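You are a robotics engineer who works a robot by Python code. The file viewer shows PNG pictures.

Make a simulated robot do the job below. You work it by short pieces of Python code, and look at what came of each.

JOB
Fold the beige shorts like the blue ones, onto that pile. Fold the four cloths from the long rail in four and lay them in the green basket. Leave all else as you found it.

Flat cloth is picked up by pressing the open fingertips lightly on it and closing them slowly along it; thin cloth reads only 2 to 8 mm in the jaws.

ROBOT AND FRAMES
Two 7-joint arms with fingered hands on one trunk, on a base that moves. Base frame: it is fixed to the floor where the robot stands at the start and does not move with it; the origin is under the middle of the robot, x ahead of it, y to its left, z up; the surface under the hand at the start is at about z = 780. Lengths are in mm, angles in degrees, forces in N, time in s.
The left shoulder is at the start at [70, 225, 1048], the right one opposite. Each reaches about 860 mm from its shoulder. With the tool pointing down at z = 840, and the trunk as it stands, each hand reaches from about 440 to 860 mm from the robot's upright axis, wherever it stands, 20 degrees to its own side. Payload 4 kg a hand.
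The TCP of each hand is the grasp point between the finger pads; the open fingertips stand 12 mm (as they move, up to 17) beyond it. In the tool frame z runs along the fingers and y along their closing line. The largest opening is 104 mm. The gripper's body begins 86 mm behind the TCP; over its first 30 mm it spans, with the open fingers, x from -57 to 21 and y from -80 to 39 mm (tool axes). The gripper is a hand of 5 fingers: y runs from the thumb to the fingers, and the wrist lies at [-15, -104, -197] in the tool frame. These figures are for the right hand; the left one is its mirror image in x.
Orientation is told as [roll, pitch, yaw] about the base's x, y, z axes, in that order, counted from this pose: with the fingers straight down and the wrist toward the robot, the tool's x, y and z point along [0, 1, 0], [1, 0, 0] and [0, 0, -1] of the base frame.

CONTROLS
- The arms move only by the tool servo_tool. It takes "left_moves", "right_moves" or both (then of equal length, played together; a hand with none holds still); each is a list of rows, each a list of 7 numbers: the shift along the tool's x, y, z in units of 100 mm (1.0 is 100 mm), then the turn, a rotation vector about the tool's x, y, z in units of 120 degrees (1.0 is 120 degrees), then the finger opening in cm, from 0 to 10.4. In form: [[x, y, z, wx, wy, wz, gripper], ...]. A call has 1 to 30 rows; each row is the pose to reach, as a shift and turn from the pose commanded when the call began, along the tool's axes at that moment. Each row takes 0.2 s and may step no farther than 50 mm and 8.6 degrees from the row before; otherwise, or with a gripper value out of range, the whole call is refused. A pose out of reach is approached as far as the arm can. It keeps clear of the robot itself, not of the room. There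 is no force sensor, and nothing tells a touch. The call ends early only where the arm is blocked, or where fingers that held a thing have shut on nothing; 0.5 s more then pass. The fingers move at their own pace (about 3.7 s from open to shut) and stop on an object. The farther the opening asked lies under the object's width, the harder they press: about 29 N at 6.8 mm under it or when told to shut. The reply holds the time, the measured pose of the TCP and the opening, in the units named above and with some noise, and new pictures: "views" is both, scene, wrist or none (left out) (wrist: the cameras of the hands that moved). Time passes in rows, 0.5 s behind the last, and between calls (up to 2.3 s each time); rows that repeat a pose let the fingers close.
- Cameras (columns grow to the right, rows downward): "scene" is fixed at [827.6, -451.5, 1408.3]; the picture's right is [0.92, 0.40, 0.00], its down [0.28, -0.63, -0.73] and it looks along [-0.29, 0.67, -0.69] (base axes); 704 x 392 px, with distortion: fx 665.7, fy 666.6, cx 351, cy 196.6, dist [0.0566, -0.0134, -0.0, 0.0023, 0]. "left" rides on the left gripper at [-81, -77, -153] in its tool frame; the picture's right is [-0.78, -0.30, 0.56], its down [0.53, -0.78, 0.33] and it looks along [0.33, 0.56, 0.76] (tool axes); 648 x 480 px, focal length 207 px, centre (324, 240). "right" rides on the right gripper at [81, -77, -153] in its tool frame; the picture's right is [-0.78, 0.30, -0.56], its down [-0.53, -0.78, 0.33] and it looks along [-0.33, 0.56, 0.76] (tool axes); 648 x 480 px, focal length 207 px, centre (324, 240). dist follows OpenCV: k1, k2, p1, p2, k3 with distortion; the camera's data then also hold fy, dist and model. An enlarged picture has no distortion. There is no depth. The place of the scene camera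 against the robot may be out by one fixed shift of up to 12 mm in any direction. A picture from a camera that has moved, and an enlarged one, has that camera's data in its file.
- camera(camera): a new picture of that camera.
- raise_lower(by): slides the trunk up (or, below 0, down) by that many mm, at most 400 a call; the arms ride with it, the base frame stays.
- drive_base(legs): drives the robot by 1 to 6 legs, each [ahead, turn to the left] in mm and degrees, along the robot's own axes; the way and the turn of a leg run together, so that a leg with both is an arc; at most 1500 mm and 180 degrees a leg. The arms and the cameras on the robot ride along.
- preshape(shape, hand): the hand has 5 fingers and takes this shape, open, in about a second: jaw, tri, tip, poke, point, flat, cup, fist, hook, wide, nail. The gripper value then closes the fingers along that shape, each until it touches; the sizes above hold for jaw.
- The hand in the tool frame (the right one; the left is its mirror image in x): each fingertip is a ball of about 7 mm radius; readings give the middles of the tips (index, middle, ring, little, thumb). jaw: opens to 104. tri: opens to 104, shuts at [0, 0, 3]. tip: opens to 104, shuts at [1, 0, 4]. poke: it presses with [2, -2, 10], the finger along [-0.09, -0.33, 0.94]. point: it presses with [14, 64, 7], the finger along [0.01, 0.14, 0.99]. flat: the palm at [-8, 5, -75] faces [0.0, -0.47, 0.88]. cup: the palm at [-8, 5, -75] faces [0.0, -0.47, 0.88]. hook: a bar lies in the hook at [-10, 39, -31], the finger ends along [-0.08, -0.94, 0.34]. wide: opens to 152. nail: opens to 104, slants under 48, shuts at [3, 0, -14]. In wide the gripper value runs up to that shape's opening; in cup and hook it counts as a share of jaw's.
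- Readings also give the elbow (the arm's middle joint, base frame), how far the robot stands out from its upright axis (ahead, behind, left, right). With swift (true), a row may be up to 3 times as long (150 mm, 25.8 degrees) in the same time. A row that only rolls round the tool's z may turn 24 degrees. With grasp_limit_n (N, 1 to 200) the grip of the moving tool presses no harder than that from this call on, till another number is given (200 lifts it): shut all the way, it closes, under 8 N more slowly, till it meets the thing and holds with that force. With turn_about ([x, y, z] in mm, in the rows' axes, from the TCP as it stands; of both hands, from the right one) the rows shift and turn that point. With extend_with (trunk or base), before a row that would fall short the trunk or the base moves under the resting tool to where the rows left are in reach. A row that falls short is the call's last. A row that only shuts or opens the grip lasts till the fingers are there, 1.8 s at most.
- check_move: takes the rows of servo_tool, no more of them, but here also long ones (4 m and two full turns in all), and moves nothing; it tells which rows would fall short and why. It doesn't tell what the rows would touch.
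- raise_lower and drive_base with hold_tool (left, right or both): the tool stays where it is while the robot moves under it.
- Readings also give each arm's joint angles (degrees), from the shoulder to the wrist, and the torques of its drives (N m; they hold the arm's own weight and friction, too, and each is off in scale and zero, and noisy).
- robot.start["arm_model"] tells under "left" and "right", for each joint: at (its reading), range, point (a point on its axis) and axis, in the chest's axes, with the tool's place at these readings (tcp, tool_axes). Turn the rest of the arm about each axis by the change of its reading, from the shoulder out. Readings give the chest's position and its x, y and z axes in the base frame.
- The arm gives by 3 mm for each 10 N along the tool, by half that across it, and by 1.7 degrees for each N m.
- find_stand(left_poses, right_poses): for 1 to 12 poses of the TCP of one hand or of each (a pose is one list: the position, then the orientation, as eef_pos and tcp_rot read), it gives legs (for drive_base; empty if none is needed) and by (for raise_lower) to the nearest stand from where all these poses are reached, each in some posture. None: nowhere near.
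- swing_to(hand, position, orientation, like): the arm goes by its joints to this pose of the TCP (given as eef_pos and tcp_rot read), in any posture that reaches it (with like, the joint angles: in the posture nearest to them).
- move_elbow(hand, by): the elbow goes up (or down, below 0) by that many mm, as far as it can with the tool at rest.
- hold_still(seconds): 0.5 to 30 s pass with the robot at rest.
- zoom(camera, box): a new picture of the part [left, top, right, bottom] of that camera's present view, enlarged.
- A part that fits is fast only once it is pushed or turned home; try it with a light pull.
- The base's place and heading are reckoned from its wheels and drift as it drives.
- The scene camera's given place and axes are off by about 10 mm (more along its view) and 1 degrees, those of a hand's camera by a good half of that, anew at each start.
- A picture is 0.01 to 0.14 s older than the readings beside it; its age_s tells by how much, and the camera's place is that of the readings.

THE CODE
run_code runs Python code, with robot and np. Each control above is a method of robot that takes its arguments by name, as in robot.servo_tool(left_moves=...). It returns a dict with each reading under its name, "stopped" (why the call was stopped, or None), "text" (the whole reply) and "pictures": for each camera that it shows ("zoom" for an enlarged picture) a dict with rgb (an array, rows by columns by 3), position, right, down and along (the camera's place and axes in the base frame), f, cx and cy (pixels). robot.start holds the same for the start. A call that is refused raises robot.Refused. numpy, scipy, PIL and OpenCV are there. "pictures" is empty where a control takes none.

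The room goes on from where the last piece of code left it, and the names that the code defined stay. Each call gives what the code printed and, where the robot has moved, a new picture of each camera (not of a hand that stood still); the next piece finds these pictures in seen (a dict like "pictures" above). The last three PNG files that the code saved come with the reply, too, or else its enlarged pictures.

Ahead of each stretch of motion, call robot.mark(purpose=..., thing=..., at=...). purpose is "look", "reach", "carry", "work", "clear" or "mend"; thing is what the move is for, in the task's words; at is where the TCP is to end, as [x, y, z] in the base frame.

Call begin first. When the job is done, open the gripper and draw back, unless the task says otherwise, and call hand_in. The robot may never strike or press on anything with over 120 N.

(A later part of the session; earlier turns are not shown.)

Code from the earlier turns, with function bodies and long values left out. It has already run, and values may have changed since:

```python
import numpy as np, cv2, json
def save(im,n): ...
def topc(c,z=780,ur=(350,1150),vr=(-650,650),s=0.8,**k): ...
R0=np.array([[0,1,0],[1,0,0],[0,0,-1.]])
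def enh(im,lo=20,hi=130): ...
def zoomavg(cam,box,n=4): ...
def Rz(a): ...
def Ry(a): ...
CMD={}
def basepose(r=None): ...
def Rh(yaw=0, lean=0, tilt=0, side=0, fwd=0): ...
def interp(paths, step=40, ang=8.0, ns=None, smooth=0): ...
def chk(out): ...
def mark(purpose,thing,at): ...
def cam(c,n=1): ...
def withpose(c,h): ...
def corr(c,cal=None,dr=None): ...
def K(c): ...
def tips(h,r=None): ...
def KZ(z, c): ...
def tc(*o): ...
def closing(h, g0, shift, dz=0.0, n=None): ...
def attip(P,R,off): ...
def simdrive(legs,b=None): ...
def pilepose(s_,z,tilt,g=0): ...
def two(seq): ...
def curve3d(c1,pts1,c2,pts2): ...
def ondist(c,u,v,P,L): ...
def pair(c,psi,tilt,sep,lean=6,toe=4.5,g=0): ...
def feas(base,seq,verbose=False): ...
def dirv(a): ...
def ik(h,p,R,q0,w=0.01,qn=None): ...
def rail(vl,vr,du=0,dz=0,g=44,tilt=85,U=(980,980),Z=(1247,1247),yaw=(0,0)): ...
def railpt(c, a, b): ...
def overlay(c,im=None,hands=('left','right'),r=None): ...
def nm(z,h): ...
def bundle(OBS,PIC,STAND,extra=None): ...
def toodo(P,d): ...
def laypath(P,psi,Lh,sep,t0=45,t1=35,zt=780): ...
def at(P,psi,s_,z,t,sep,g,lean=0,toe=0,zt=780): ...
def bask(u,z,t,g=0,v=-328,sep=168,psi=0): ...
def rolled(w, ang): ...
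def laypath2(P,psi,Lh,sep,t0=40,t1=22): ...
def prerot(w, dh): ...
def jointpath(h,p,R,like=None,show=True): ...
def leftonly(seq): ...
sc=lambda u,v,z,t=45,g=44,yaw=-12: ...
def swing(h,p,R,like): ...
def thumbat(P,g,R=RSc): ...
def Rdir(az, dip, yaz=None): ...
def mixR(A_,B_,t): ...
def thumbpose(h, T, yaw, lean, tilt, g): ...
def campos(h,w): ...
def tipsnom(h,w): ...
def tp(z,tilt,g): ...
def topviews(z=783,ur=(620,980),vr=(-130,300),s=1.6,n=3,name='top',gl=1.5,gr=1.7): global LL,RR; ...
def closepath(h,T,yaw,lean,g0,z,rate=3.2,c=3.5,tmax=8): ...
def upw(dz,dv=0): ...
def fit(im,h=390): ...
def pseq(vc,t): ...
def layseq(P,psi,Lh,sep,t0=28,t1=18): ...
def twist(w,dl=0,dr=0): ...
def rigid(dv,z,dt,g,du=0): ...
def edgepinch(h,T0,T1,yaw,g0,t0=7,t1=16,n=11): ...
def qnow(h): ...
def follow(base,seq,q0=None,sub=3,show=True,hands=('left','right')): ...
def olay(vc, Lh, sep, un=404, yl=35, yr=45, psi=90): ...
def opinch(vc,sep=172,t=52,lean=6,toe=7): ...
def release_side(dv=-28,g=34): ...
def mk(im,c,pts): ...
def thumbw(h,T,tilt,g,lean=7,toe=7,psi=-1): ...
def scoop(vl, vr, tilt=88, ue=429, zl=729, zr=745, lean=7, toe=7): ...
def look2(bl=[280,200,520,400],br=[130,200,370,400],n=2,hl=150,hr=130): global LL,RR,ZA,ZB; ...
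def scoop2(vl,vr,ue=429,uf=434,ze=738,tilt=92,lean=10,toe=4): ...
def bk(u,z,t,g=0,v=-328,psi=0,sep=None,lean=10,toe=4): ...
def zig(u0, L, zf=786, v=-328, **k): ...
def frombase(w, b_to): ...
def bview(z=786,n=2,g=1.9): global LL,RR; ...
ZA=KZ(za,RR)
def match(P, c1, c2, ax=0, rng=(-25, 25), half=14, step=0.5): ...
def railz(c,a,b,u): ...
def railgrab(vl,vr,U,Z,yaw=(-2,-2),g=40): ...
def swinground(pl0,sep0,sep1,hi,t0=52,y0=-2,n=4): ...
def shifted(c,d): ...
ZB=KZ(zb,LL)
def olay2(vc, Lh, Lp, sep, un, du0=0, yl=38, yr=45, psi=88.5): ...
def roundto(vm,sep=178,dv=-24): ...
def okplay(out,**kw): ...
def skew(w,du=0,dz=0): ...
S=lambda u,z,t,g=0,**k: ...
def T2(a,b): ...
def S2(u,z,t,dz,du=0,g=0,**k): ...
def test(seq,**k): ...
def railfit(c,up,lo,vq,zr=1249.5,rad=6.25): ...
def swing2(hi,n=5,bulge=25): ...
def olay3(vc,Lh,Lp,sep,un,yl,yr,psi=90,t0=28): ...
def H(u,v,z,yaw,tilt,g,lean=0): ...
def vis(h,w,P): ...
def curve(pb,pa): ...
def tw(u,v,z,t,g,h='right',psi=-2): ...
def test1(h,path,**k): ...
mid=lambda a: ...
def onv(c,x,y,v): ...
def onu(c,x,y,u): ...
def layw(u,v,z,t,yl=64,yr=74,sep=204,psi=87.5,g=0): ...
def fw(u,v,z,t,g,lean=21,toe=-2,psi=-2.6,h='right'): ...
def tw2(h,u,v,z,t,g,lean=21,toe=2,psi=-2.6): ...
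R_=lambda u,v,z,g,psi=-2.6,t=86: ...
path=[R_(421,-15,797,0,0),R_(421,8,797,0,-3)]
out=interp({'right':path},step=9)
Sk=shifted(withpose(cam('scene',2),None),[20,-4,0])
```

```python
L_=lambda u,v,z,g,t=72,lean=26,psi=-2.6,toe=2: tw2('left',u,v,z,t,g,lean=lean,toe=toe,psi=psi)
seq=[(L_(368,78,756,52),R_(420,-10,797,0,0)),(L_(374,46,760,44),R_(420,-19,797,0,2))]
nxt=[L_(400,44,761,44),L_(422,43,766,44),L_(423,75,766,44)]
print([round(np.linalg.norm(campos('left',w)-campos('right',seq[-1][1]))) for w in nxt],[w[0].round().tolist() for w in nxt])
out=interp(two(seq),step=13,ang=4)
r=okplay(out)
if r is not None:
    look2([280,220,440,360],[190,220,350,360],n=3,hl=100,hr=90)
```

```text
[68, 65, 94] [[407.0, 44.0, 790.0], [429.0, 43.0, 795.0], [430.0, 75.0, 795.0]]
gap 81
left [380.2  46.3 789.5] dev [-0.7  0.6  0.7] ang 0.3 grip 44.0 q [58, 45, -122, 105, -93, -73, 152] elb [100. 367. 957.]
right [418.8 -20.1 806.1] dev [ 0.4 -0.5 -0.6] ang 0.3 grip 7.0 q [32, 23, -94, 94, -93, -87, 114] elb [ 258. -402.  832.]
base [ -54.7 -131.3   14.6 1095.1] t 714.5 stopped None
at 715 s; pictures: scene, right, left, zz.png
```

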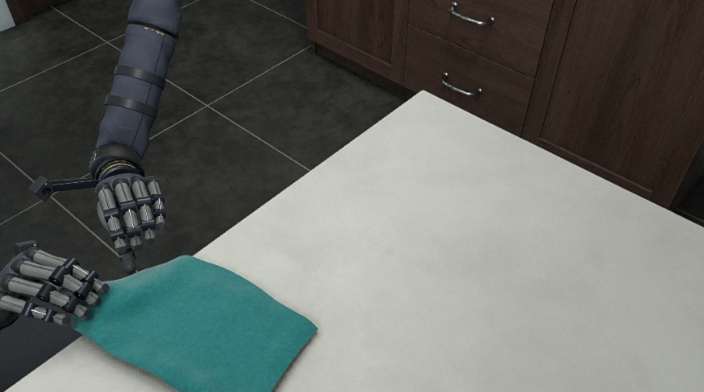

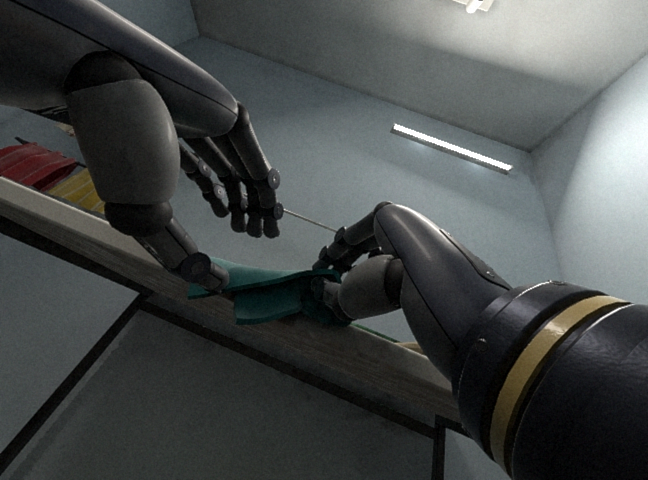

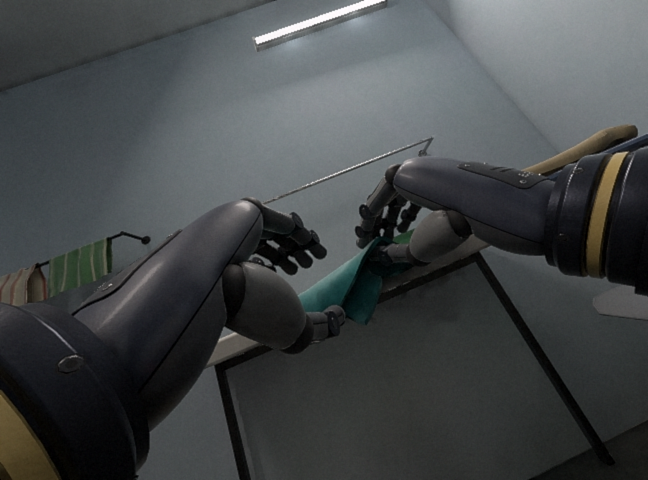

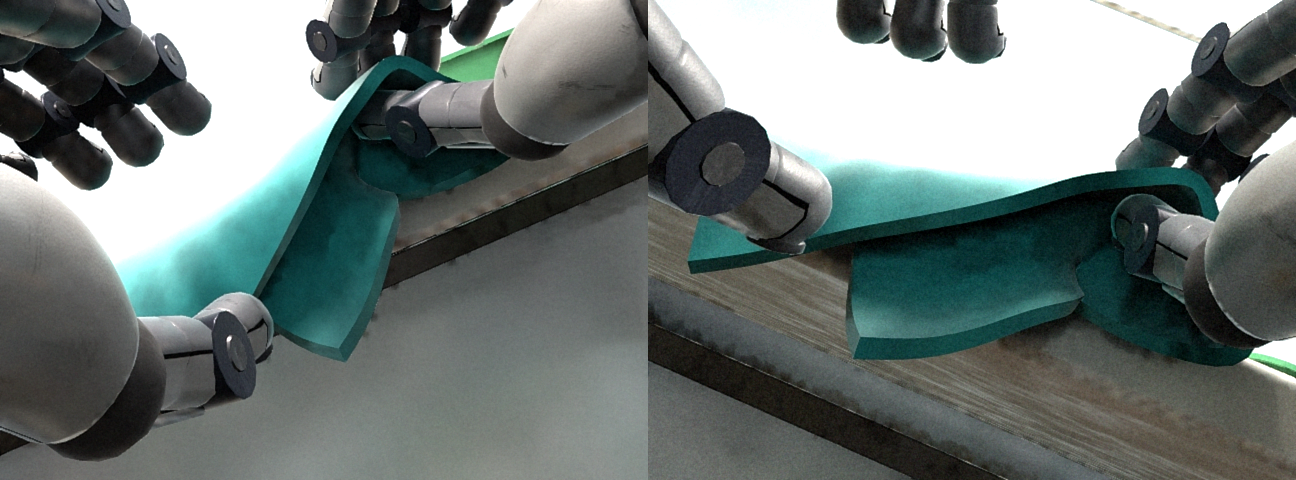

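```python
print('low corner',T2((345,353),(857,348)),'kink',T2((398,197),(1080,300)))
print('low hem',curve([(345,353),(310,343),(273,328),(250,315)],[(850,320),(850,290)]),[onu(ZA,852-648,260,u) for u in (412,422)])
print('top edge',curve([(255,300),(280,245),(312,180),(345,120),(380,72)],[(870,238),(930,222),(1000,205),(1060,190)]))
print('top corner',[onu(ZA,690-648,268,u) for u in (398,404)], [onu(ZA,800-648,250,u) for u in (398,404)])
print(tips('left').round())
```

```text
low corner ([388.0, 24.0, 744.0], [0.0, 0.0]) kink ([411.0, -12.0, 773.0], [0.0, 0.0])
low hem [([399.0, 30.0, 748.0], 0.0), ([415.0, 38.0, 755.0], 0.0)] [[412.0, 40.0, 761.0], [422.0, 43.0, 762.0]]
top edge [([402.0, 36.0, 765.0], 0.0), ([402.0, 27.0, 773.0], 0.0), ([403.0, 14.0, 784.0], 0.0), ([402.0, 3.0, 792.0], 0.0)]
top corner [[398.0, 64.0, 745.0], [404.0, 66.0, 745.0]] [[398.0, 47.0, 756.0], [404.0, 49.0, 757.0]]
[[390.  38. 816.]
 [398.  52. 815.]
 [402.  68. 814.]
 [400.  89. 819.]
 [374.  46. 761.]]
at 715 s; pictures: none, as the robot has not moved
```

```python
L2=lambda u,v,z,g=42: L_(u,v,z,g,t=68,lean=29)
path=[L2(384,31,757),L2(403,28,758),L2(415,27,763),L2(423.5,26,766)]
out=interp({'left':path},step=[10,9,7,4],ang=4)
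g_=[round(np.linalg.norm(campos('left',w)-campos('right',CMD['right']))) for w in out['left']]; print(g_)
if min(g_)>=56:
    r=okplay(out)
    if r is not None:
        print(tips('left').round(1).tolist())
        look2([280,220,440,360],[190,220,350,360],n=3,hl=100,hr=90)
```

```text
[78, 74, 71, 68, 65, 65, 65, 66, 66, 66]
left [429.8  26.6 793.4] dev [-2.4  0.8  0.1] ang 0.1 grip 43.0 q [62, 41, -118, 100, -88, -64, 158] elb [127. 353. 963.]
right [418.4 -20.  806.3] dev [ 0.1 -0.4 -0.4] ang 0.4 grip 7.0 q [32, 23, -94, 94, -93, -87, 114] elb [ 258. -402.  832.]
base [ -54.7 -131.3   14.6 1095.1] t 716.9 stopped None
[[439.9, 17.6, 819.0], [449.4, 32.4, 815.7], [454.2, 47.3, 816.2], [453.4, 67.8, 819.2], [420.8, 25.7, 764.9]]
at 717 s; pictures: scene, left, zz.png
```

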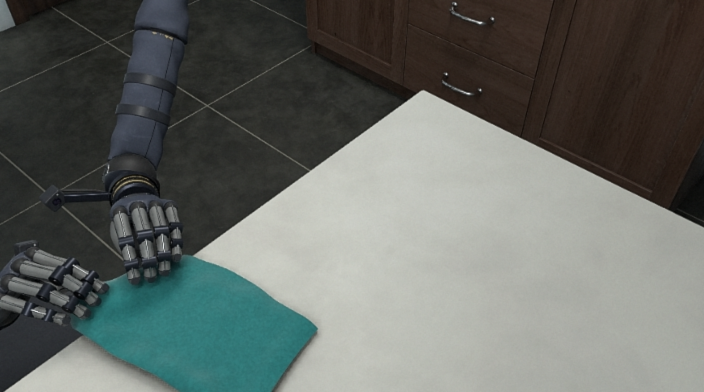

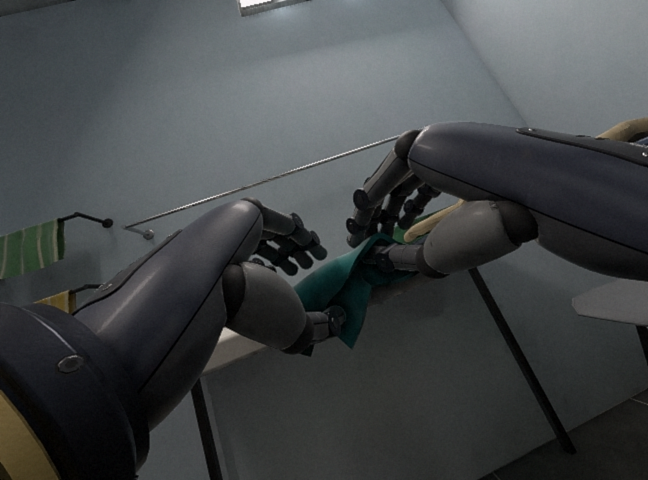

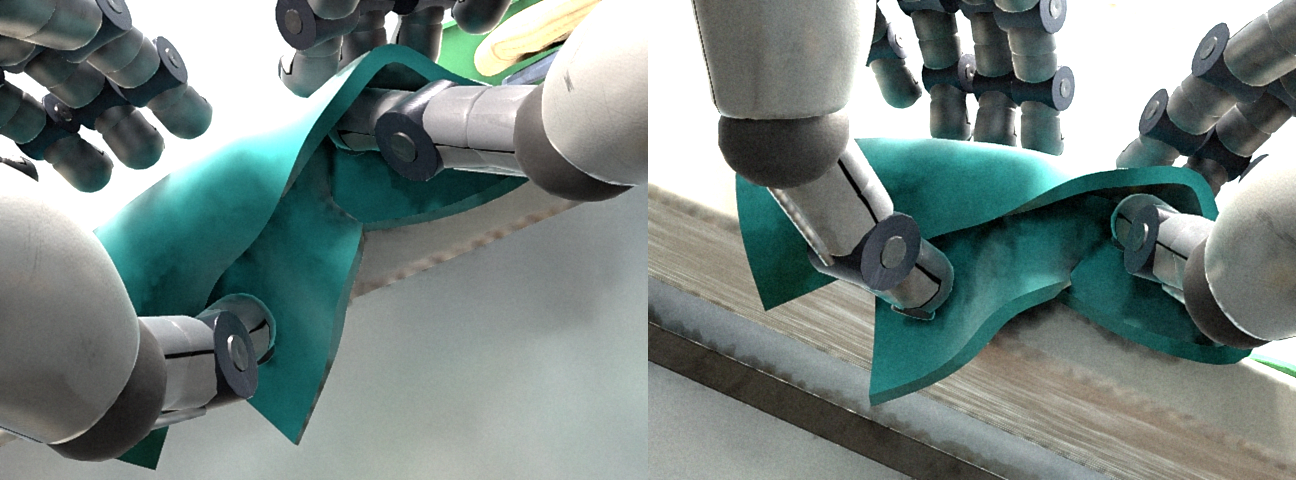

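```python
seq=[(L2(423.7,32,765),R_(420,-27,803,0,2)),(L2(424.2,42,765),R_(420,-33,803,0,2))]
out=interp(two(seq),step=4)
r=okplay(out)
if r is not None:
    print(tips('left').round(1).tolist())
    look2([280,220,440,360],[170,220,350,360],n=3,hl=100,hr=90)
    Sk=shifted(withpose(cam('scene',2),None),[20,-4,0]); save(topc(Sk,785,(360,700),(-90,170),2.2,grid=50,gain=1.2),'top')
```

```text
gap 68
left [430.6  41.7 792. ] dev [-2.2 -0.1 -0.3] ang 0.2 grip 42.4 q [63, 42, -120, 99, -89, -65, 161] elb [124. 359. 970.]
right [418.1 -33.8 812.2] dev [-0.2 -0.2 -0.5] ang 0.3 grip 6.8 q [33, 26, -95, 96, -92, -88, 114] elb [ 262. -415.  840.]
base [ -54.7 -131.3   14.6 1096. ] t 718.5 stopped None
[[440.9, 32.7, 817.6], [450.3, 47.4, 814.2], [455.2, 62.4, 814.6], [454.4, 82.9, 817.6], [421.6, 40.4, 763.7]]
at 718 s; pictures: scene, right, left, zz.png, top.png
```

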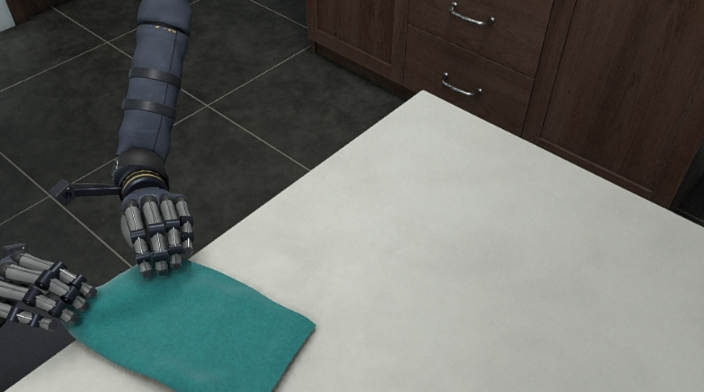

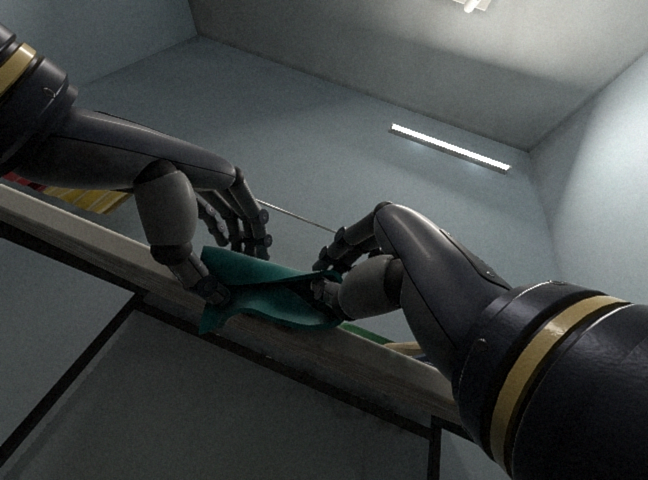

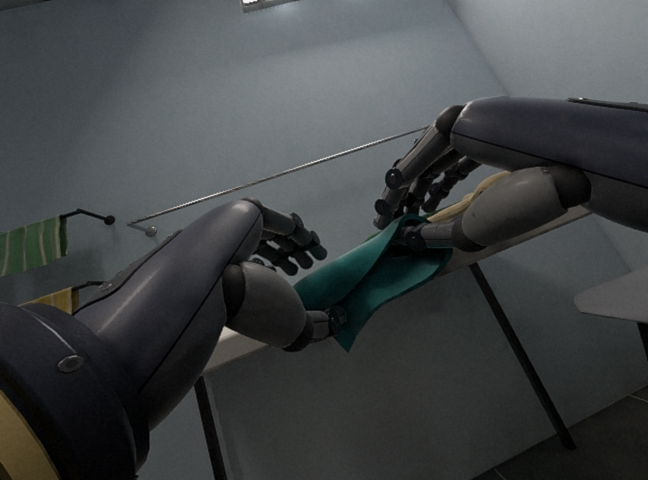

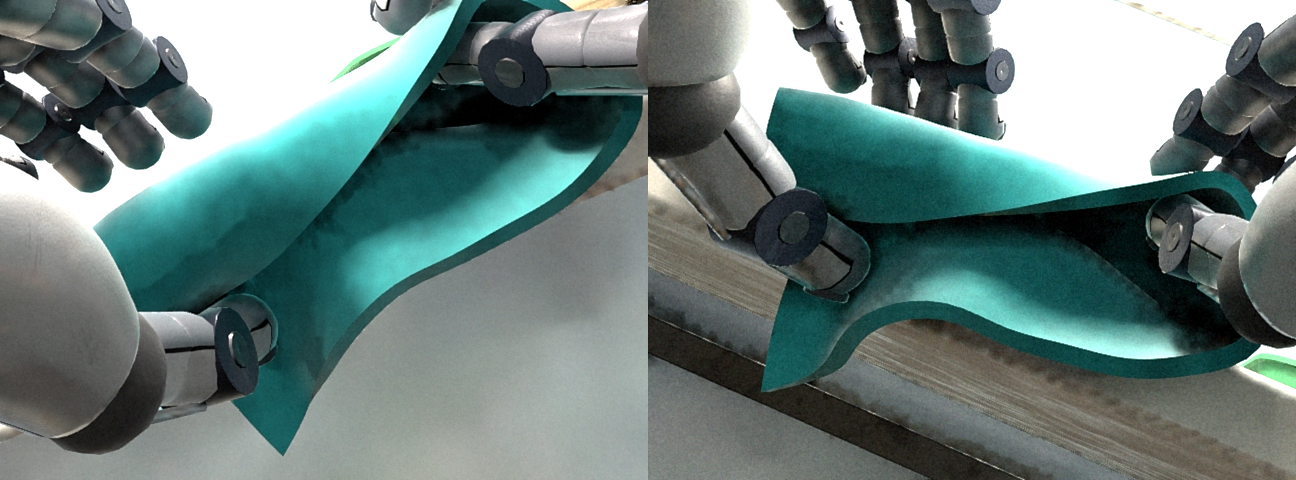

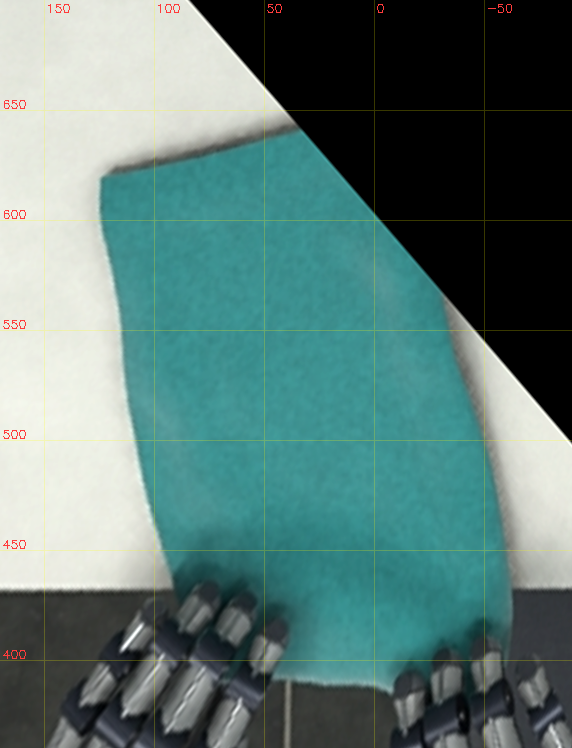

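```python
path=[L2(408,48,762,42),L_(385,60,745,52,t=74,lean=25),L_(368,66,730,64,t=80,lean=22)]
out=interp({'left':path},step=[8,12,10],ang=4,smooth=1)
r=okplay(out)
if r is not None:
    look2([290,170,470,340],[170,220,370,380],n=3,hl=100,hr=90)
    Sk=shifted(withpose(cam('scene',2),None),[20,-4,0]); save(topc(Sk,785,(360,700),(-90,170),2.2,grid=50,gain=1.2),'top')
```

```text
left [371.4  65.2 769.6] dev [-1.2 -0.1  0.3] ang 0.2 grip 62.9 q [52, 43, -120, 96, -99, -82, 152] elb [ 92. 354. 930.]
right [418.5 -33.7 812.1] dev [ 0.2 -0.1 -0.6] ang 0.4 grip 6.8 q [33, 26, -95, 96, -92, -88, 114] elb [ 262. -415.  840.]
base [ -54.7 -131.3   14.6 1096. ] t 720.8 stopped None
at 721 s; pictures: scene, left, zz.png, top.png
```

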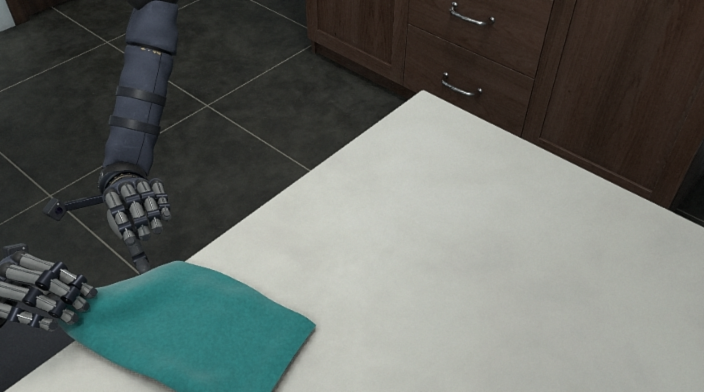

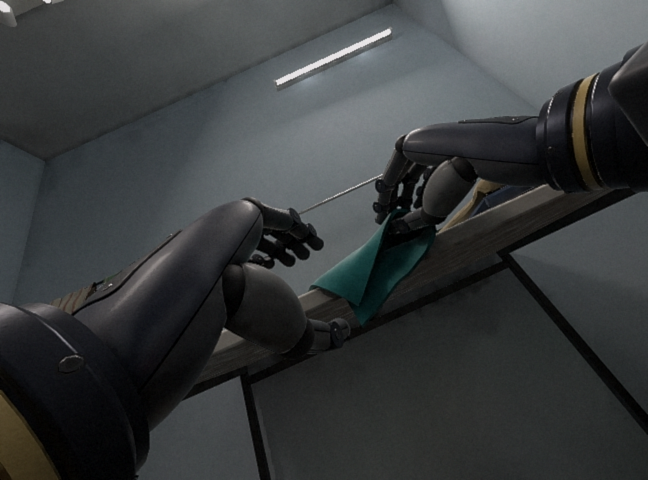

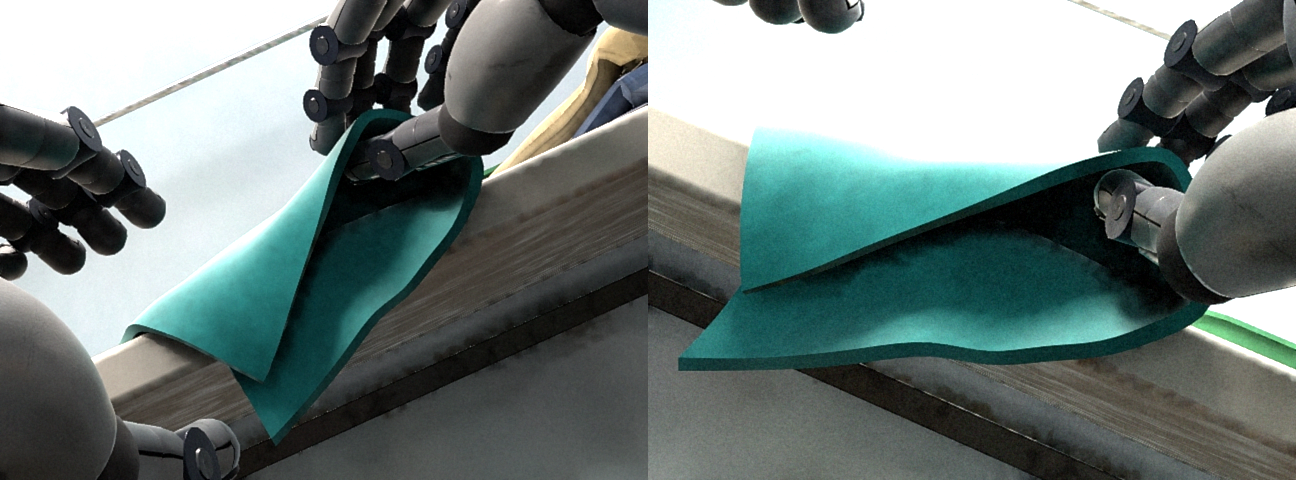

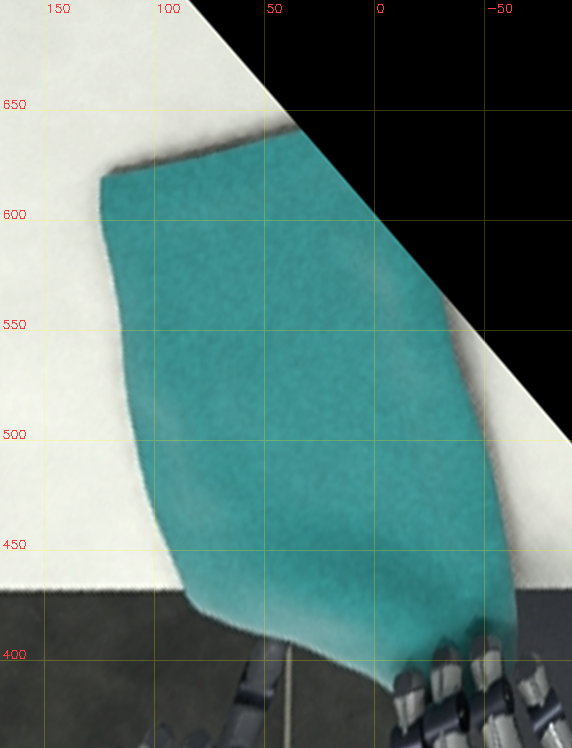

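```python
print('top corner',T2((265,379),(743,291)),'low corner',T2((275,441),(679,364)))
print('top hem',curve([(265,379),(215,356),(165,333),(130,328)],[(742,250),(745,200),(750,160)]))
print('low hem',curve([(275,441),(255,410),(232,372)],[(700,337),(720,315),(738,294)]))
print('low edge',curve([(275,441),(330,375),(385,305),(440,250),(478,185)],[(760,363),(850,355),(930,351),(1010,358),(1100,348),(1180,318)]))
print('top edge',curve([(265,379),(287,315),(310,245),(335,175),(355,125)],[(820,265),(900,234),(980,202),(1060,172)]))
```

```text
top corner ([405.0, 42.0, 742.0], [0.1, 0.1]) low corner ([412.0, 47.0, 724.0], [0.2, 0.2])
top hem [([407.0, 48.0, 750.0], 0.2), ([412.0, 58.0, 761.0], 0.2), ([419.0, 66.0, 771.0], 0.0)]
low hem [([415.0, 48.0, 730.0], 0.0), ([419.0, 49.0, 735.0], 0.0), ([423.0, 49.0, 741.0], 0.0)]
low edge [([414.0, 32.0, 730.0], 0.0), ([406.0, 13.0, 739.0], 0.0), ([410.0, -3.0, 746.0], 0.0), ([441.0, -22.0, 754.0], 0.0), ([408.0, -42.0, 762.0], 0.0), ([401.0, -58.0, 774.0], 2.6)]
top edge [([407.0, 30.0, 754.0], 0.0), ([406.0, 17.0, 768.0], 0.2), ([404.0, 2.0, 782.0], 0.2), ([401.0, -14.0, 798.0], 0.0)]
at 721 s; pictures: none, as the robot has not moved
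```

```python
path=[L_(388,46,709,82,t=86,lean=23),L_(437,33,709,86,t=86,lean=24),L_(437,33,743,58,t=84,lean=25),L_(421,34,756,42,t=80,lean=26),L_(405,35,771,20,t=76,lean=27),L_(398,35,781,4,t=74,lean=27),L_(398,35,781,0,t=74,lean=27),L_(398,35,781,0,t=74,lean=27)]
out=interp({'left':path},step=[12,15,8,8,8,8,8,8],ang=4,ns=[4,3,5,3,4,3,1,1])
g_=[round(np.linalg.norm(campos('left',w)-campos('right',CMD['right']))) for w in out['left']]; print(g_)
mark('reach','teal cloth',np.round(path[-1][0]).tolist())
if min(g_)>=58:
    r=okplay(out,grasp_limit_n=16)
    if r is not None:
        print(tips('left').round(1).tolist())
        look2([270,170,470,340],[170,220,370,380],n=3,hl=100,hr=90)
        zs=zoomavg('scene',[40,220,240,370],2); save(enh(zs['rgb'],0,200),'sc')
```

```text
[95, 92, 90, 89, 83, 79, 77, 77, 74, 71, 69, 67, 65, 63, 61, 62, 63, 64, 66, 69, 71, 72, 74, 74, 74]
left [398.1  35.8 791.1] dev [-0.4  0.   0.3] ang 0.2 grip 4.1 q [58, 42, -120, 100, -94, -73, 154] elb [113. 356. 952.]
right [418.6 -33.7 812. ] dev [ 0.3 -0.  -0.7] ang 0.4 grip 6.8 q [33, 26, -95, 96, -92, -88, 114] elb [ 262. -415.  840.]
base [ -54.7 -131.3   14.6 1096.5] t 726.4 stopped None
[[400.0, 27.0, 799.1], [409.4, 42.3, 797.9], [413.2, 58.6, 792.6], [410.3, 79.1, 794.8], [397.9, 34.3, 781.6]]
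at 726 s; pictures: scene, left, zz.png, sc.png
```

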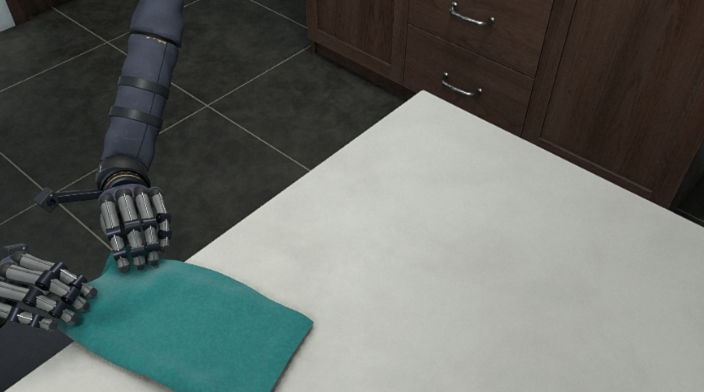

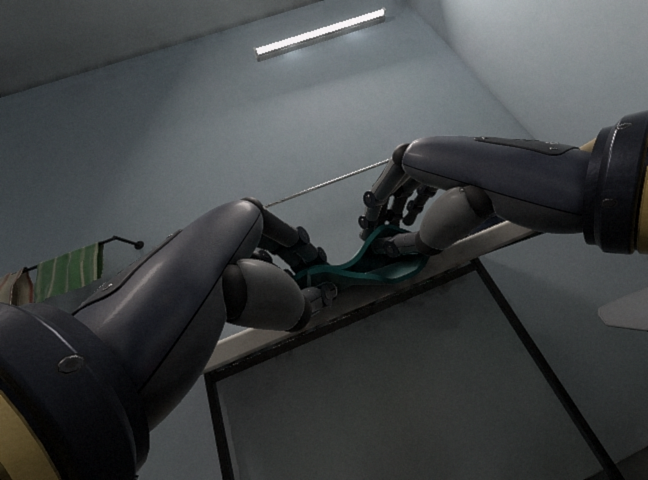

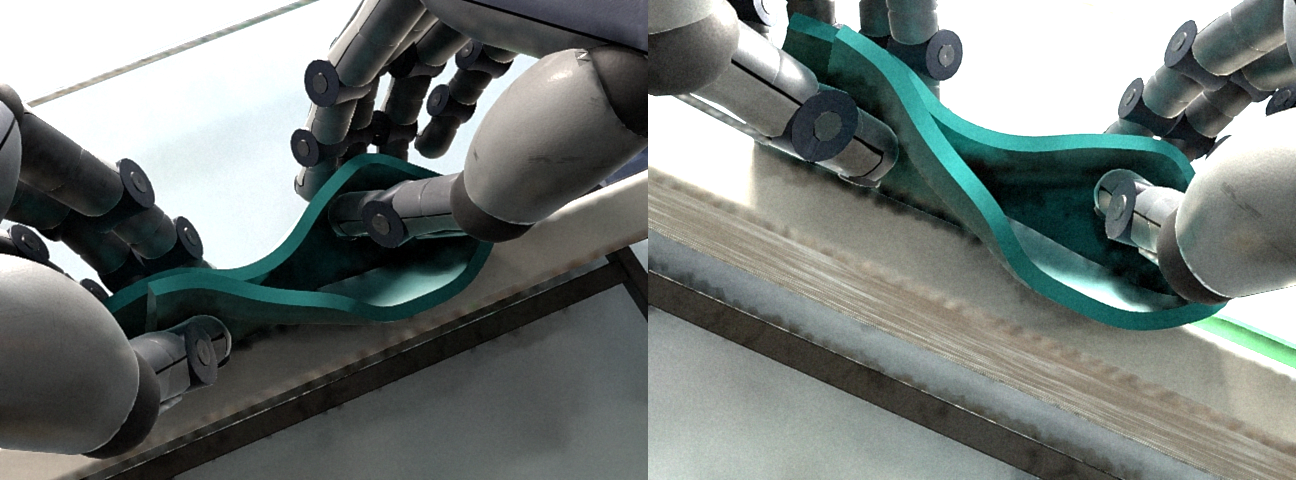

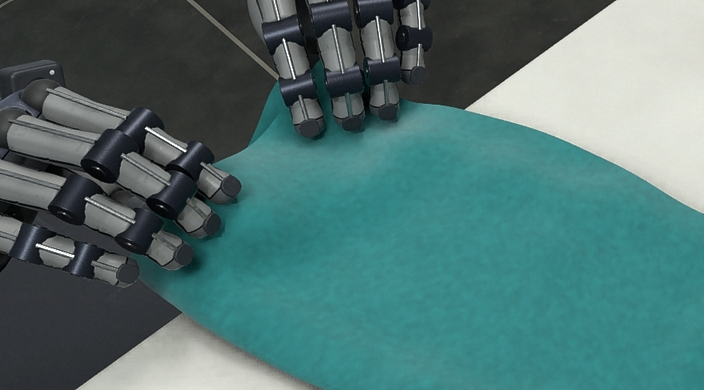

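```python
print('low edge',curve([(300,305),(350,313),(400,320),(440,306),(475,280),(492,245)],[(1040,295),(1100,322),(1160,326),(1210,315)]))
path=[R_(418,-34,792,22,2),R_(400,-42,788,26,2),R_(377,-51,780,34,2),R_(368,-52,756,54,1)]
out=interp({'right':path},step=[5,10,12,8],ang=4,ns=[4,1,1,4])
g_=[round(np.linalg.norm(campos('left',CMD['left'])-campos('right',w))) for w in out['right']]; print(g_)
mark('reach','teal cloth',[405,-45,790])
r=okplay(out)
if r is not None:
    look2([300,190,470,340],[200,220,370,370],n=3,hl=100,hr=90)
    Sk=shifted(withpose(cam('scene',2),None),[20,-4,0]); save(topc(Sk,790,(340,680),(-110,150),2.2,grid=50,gain=1.2),'top')
```

```text
low edge [([415.0, -22.0, 769.0], 0.0), ([391.0, -38.0, 766.0], 0.0), ([393.0, -52.0, 770.0], 0.2), ([399.0, -63.0, 777.0], 4.0)]
[75, 75, 75, 75, 76, 78, 81, 84, 88, 89, 90, 91, 92]
left [398.1  35.9 791.1] dev [-0.4  0.1  0.3] ang 0.2 grip 4.4 q [58, 42, -120, 100, -94, -73, 154] elb [113. 356. 952.]
right [367.8 -51.7 790.4] dev [-0.3  0.  -0.2] ang 0.3 grip 51.9 q [27, 26, -97, 97, -98, -92, 112] elb [ 235. -425.  825.]
base [ -54.7 -131.3   14.6 1096.5] t 730.5 stopped None
at 731 s; pictures: scene, right, zz.png, top.png
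```

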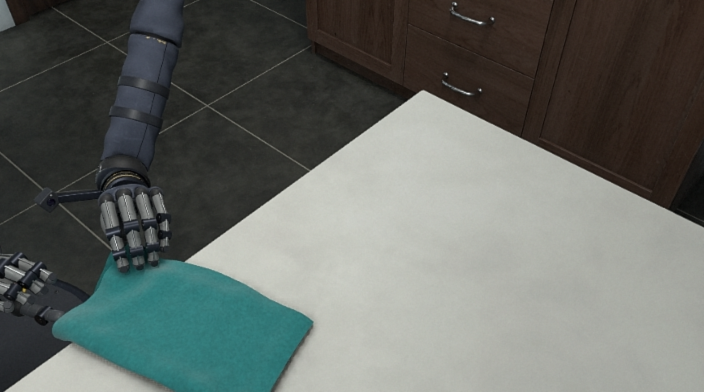

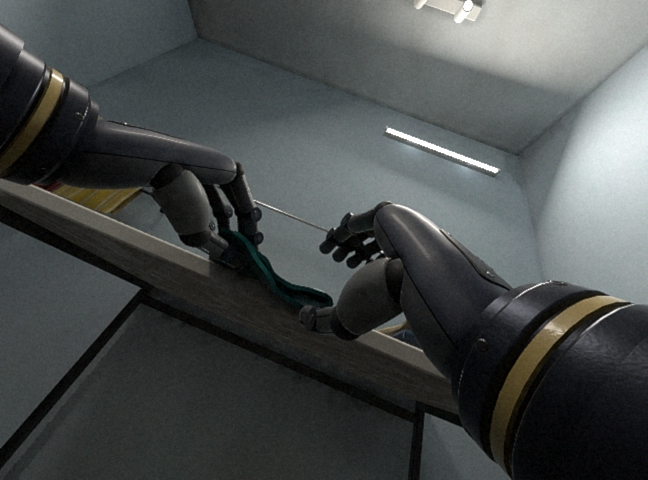

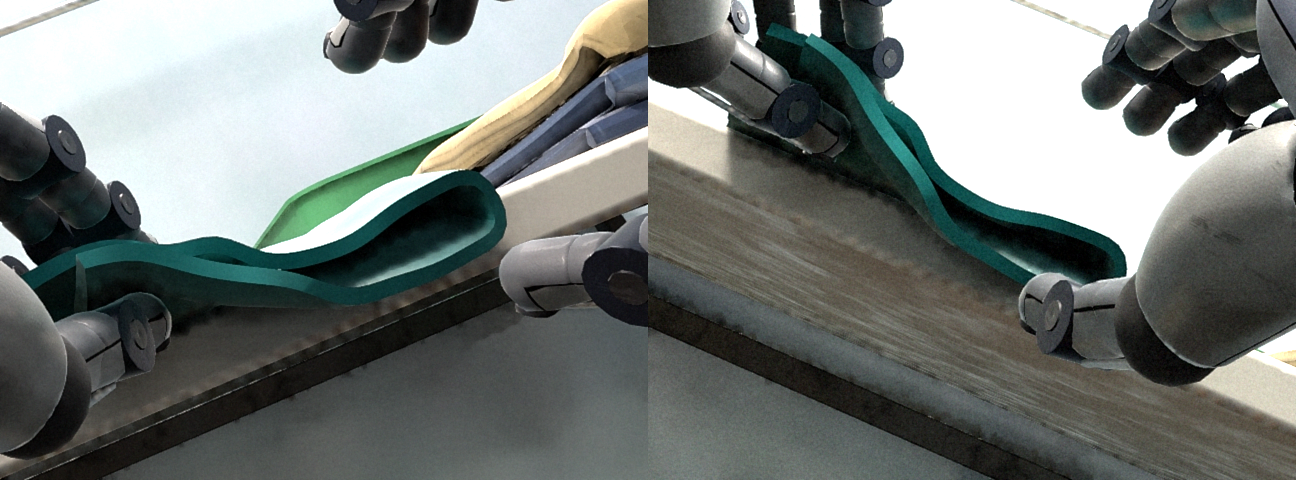

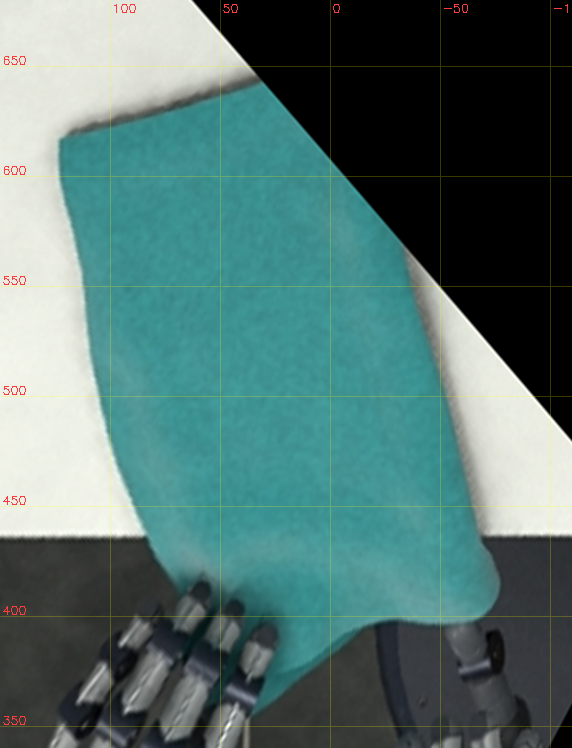

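```python
print([onu(ZB,x,y,394) for x,y in [(350,303),(420,283),(470,262),(505,215),(440,178)]],[onu(ZA,x-648,y,394) for x,y in [(960,250),(1030,283),(1125,265),(1070,228)]])
path=[R_(386,-56,748,54,2),R_(418,-54,749,54,3),R_(418,-54,767,30,4),R_(417,-54,779,4,4),R_(417,-54,779,0,4),R_(417,-54,779,0,4)]
out=interp({'right':path},step=[10,11,8,8,8,8],ang=4,ns=[2,3,4,5,1,1])
r=okplay(out,grasp_limit_n=16)
if r is not None:
    print(tips('right').round(1).tolist())
    look2([300,190,470,340],[200,220,370,370],n=3,hl=100,hr=90)
```

```text
[[394.0, -18.0, 765.0], [394.0, -38.0, 763.0], [394.0, -53.0, 763.0], [394.0, -68.0, 771.0], [394.0, -57.0, 787.0]] [[394.0, -23.0, 764.0], [394.0, -46.0, 764.0], [394.0, -72.0, 781.0], [394.0, -51.0, 784.0]]
left [398.7  36.4 791. ] dev [0.1 0.6 0.2] ang 0.1 grip 4.4 q [58, 42, -120, 101, -94, -72, 154] elb [112. 357. 952.]
right [415.9 -54.5 784.7] dev [ 0.6  0.2 -4. ] ang 0.5 grip 7.4 q [32, 28, -96, 94, -95, -88, 120] elb [ 256. -431.  840.]
base [ -54.7 -131.3   14.6 1095.6] t 735.1 stopped None
[[414.7, -47.9, 786.2], [424.1, -63.5, 792.8], [428.9, -79.0, 791.4], [424.2, -97.8, 794.2], [417.5, -52.7, 762.1]]
at 735 s; pictures: scene, right, zz.png
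```

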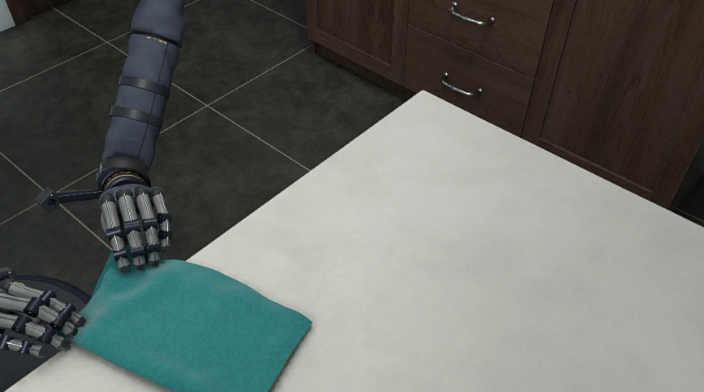

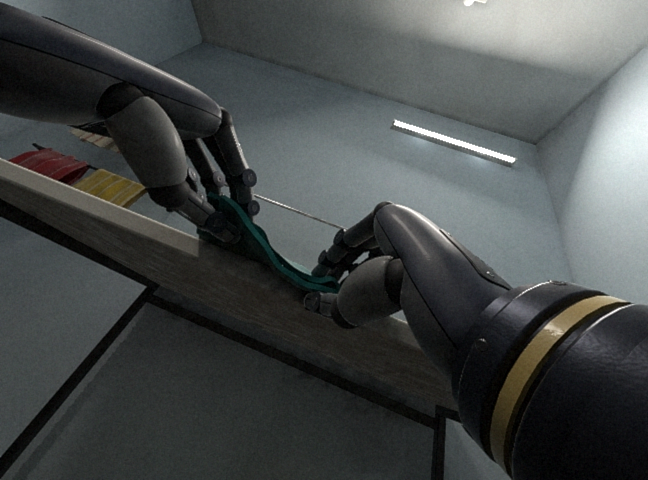

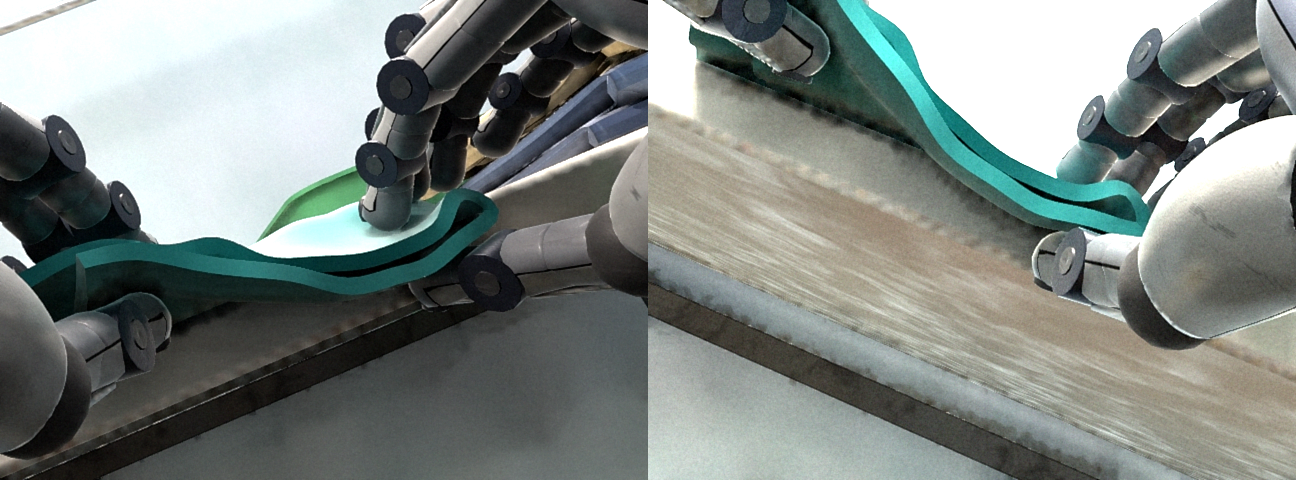

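```python
out=interp({'right':[R_(414,-55,772,0,4),R_(409,-56,773,0,4),R_(409,-56,780,0,4),R_(409,-56,780,0,4)]},step=5,ns=[1,2,2,2])
mark('mend','teal cloth',[408,-56,790])
r=okplay(out,grasp_limit_n=16)
print(tips('right').round(1).tolist())
look2([300,190,470,340],[200,220,370,370],n=3,hl=100,hr=90)
zs=zoomavg('scene',[0,230,200,380],2); save(enh(zs['rgb'],0,200),'sc')
```

```text
left [397.6  36.1 791.5] dev [-0.9  0.4  0.7] ang 0.2 grip 4.4 q [58, 42, -120, 101, -94, -73, 154] elb [112. 357. 952.]
right [407.3 -56.8 788.9] dev [-0.1 -0.1 -0.8] ang 0.2 grip 3.0 q [31, 29, -96, 95, -96, -89, 119] elb [ 253. -434.  840.]
base [ -54.7 -131.3   14.6 1095.6] t 737.2 stopped None
[[408.8, -49.6, 796.1], [415.2, -64.9, 796.8], [419.7, -81.1, 792.3], [414.9, -100.6, 795.0], [409.1, -56.1, 779.3]]
at 737 s; pictures: scene, right, zz.png, sc.png
```

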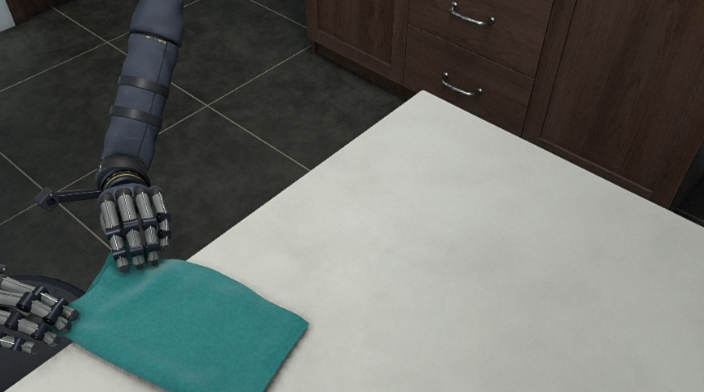

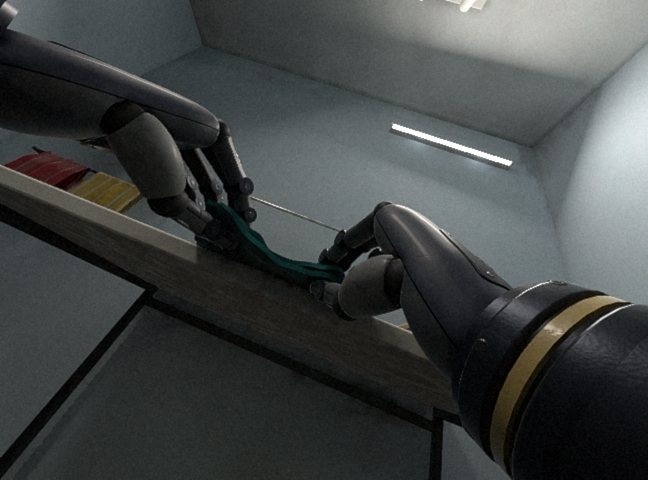

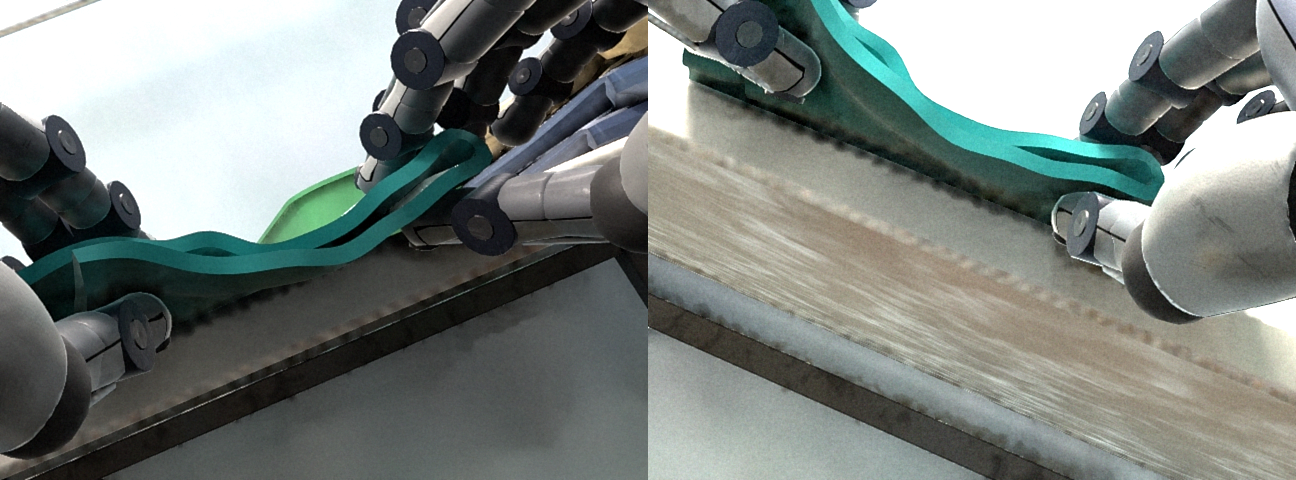

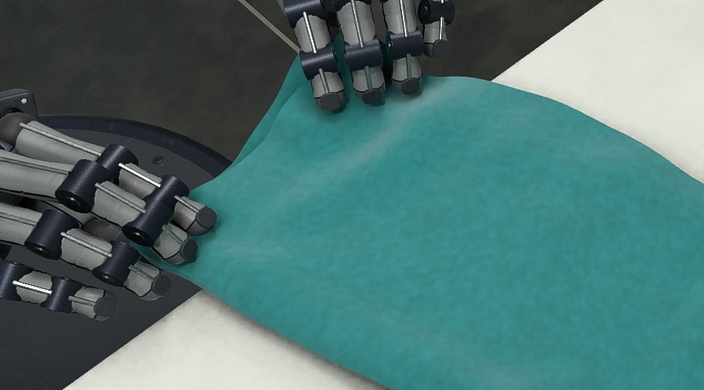

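```python
def P2(u,v,z,psi,t,g=0,lL=31,lR=14,sep=95,off=11,toe=4):
    # off: the left pinch sits deeper on the cloth, so it is held that much farther along the hang
    c=np.array([u,v,z],float); n=Rz(psi)@[0,1,0]; Rb=Rz(psi)@Ry(-t)
    d=off if np.ndim(off) else (Rb@R0)[:,2]*off
    return (c+n*sep/2+np.array(d)/2,Rb@Rh(-toe,-lL),g),(c-n*sep/2-np.array(d)/2,Rb@Rh(toe,lR),g)
BS=(247,-135,-13.9)
carry=frombase(P2(733,-400,1115,-2,26,off=(0,0,-11)),BS)
seq=[P2(424,-9,828,12,68,lL=36,lR=12,off=(10,2,-4)),P2(464,-4,905,14,52,lL=34,lR=13,off=(7,2,-8)),P2(492,-14,1000,17,38,lL=32,off=(3,1,-10)),P2(498,-68,1085,22,30,off=(0,0,-11)),carry]
print([np.round(w[0]).tolist() for w in carry])
follow(basepose(),seq)
out=interp(two(seq),step=[15,28,34,34,26],ang=7,smooth=1)
print([round(np.linalg.norm(campos('left',a)-campos('right',b_))) for a,b_ in zip(out['left'],out['right'])])
print([round(np.linalg.norm(a[0]-b_[0])) for a,b_ in zip(out['left'],out['right'])])
```

```text
[[478.0, -90.0, 1110.0], [520.0, -175.0, 1120.0]]
l [419, 38, 826] e0 m26/j7 [58, 45, -111, 110, -81, -64, 146] elb [99, 369, 959]
l [456, 43, 901] e0 m21/j4 [74, 48, -107, 123, -43, -54, 131] elb [114, 386, 1024]
l [480, 32, 995] e0 m17/j4 [96, 44, -104, 127, 4, -56, 118] elb [144, 375, 1117]
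l [480, -24, 1080] e0 m22/j4 [110, 31, -96, 122, 34, -68, 114] elb [185, 321, 1193]
l [478, -90, 1110] e0 m29/j4 [114, 17, -91, 115, 44, -79, 118] elb [221, 253, 1226]
r [429, -56, 830] e0 m28/j4 [37, 36, -93, 116, -71, -79, 104] elb [277, -463, 874]
r [472, -51, 909] e0 m14/j4 [52, 41, -82, 130, -31, -73, 90] elb [321, -474, 936]
r [504, -60, 1005] e0 m14/j4 [71, 45, -70, 130, 15, -70, 79] elb [353, -486, 1024]
r [516, -112, 1090] e0 m20/j4 [85, 54, -62, 124, 51, -65, 62] elb [335, -529, 1086]
r [520, -175, 1120] e0 m25/j4 [87, 64, -57, 119, 73, -61, 44] elb [299, -569, 1099]
[99, 93, 88, 83, 82, 82, 81, 80, 79, 78, 77, 76, 75, 74, 74, 74, 74]
[94, 94, 95, 95, 96, 96, 96, 96, 96, 96, 96, 95, 95, 96, 96, 96, 96]
at 737 s; pictures: none, as the robot has not moved
```

```python
mark('carry','teal cloth',[499,-133,1115])
r=okplay(out)
if r is not None:
    look2([290,190,560,440],[90,190,360,440],n=1,hl=120,hr=120)
    simdrive([[307,-28.3]])
```

```text
gap 74
left [ 476.9  -90.3 1110.6] dev [-0.7 -0.6  1.1] ang 0.2 grip 3.9 q [116, 18, -93, 115, 45, -77, 119] elb [ 218.  252. 1237.]
right [ 519.7 -175.4 1120.3] dev [-0.3 -0.6 -0.2] ang 0.3 grip 2.8 q [84, 62, -54, 119, 71, -63, 44] elb [ 302. -569. 1093.]
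base [ -54.7 -131.3   14.6 1096.9] t 741.7 stopped None
249 -129 -13.7
at 742 s; pictures: scene, right, left, zz.png
```

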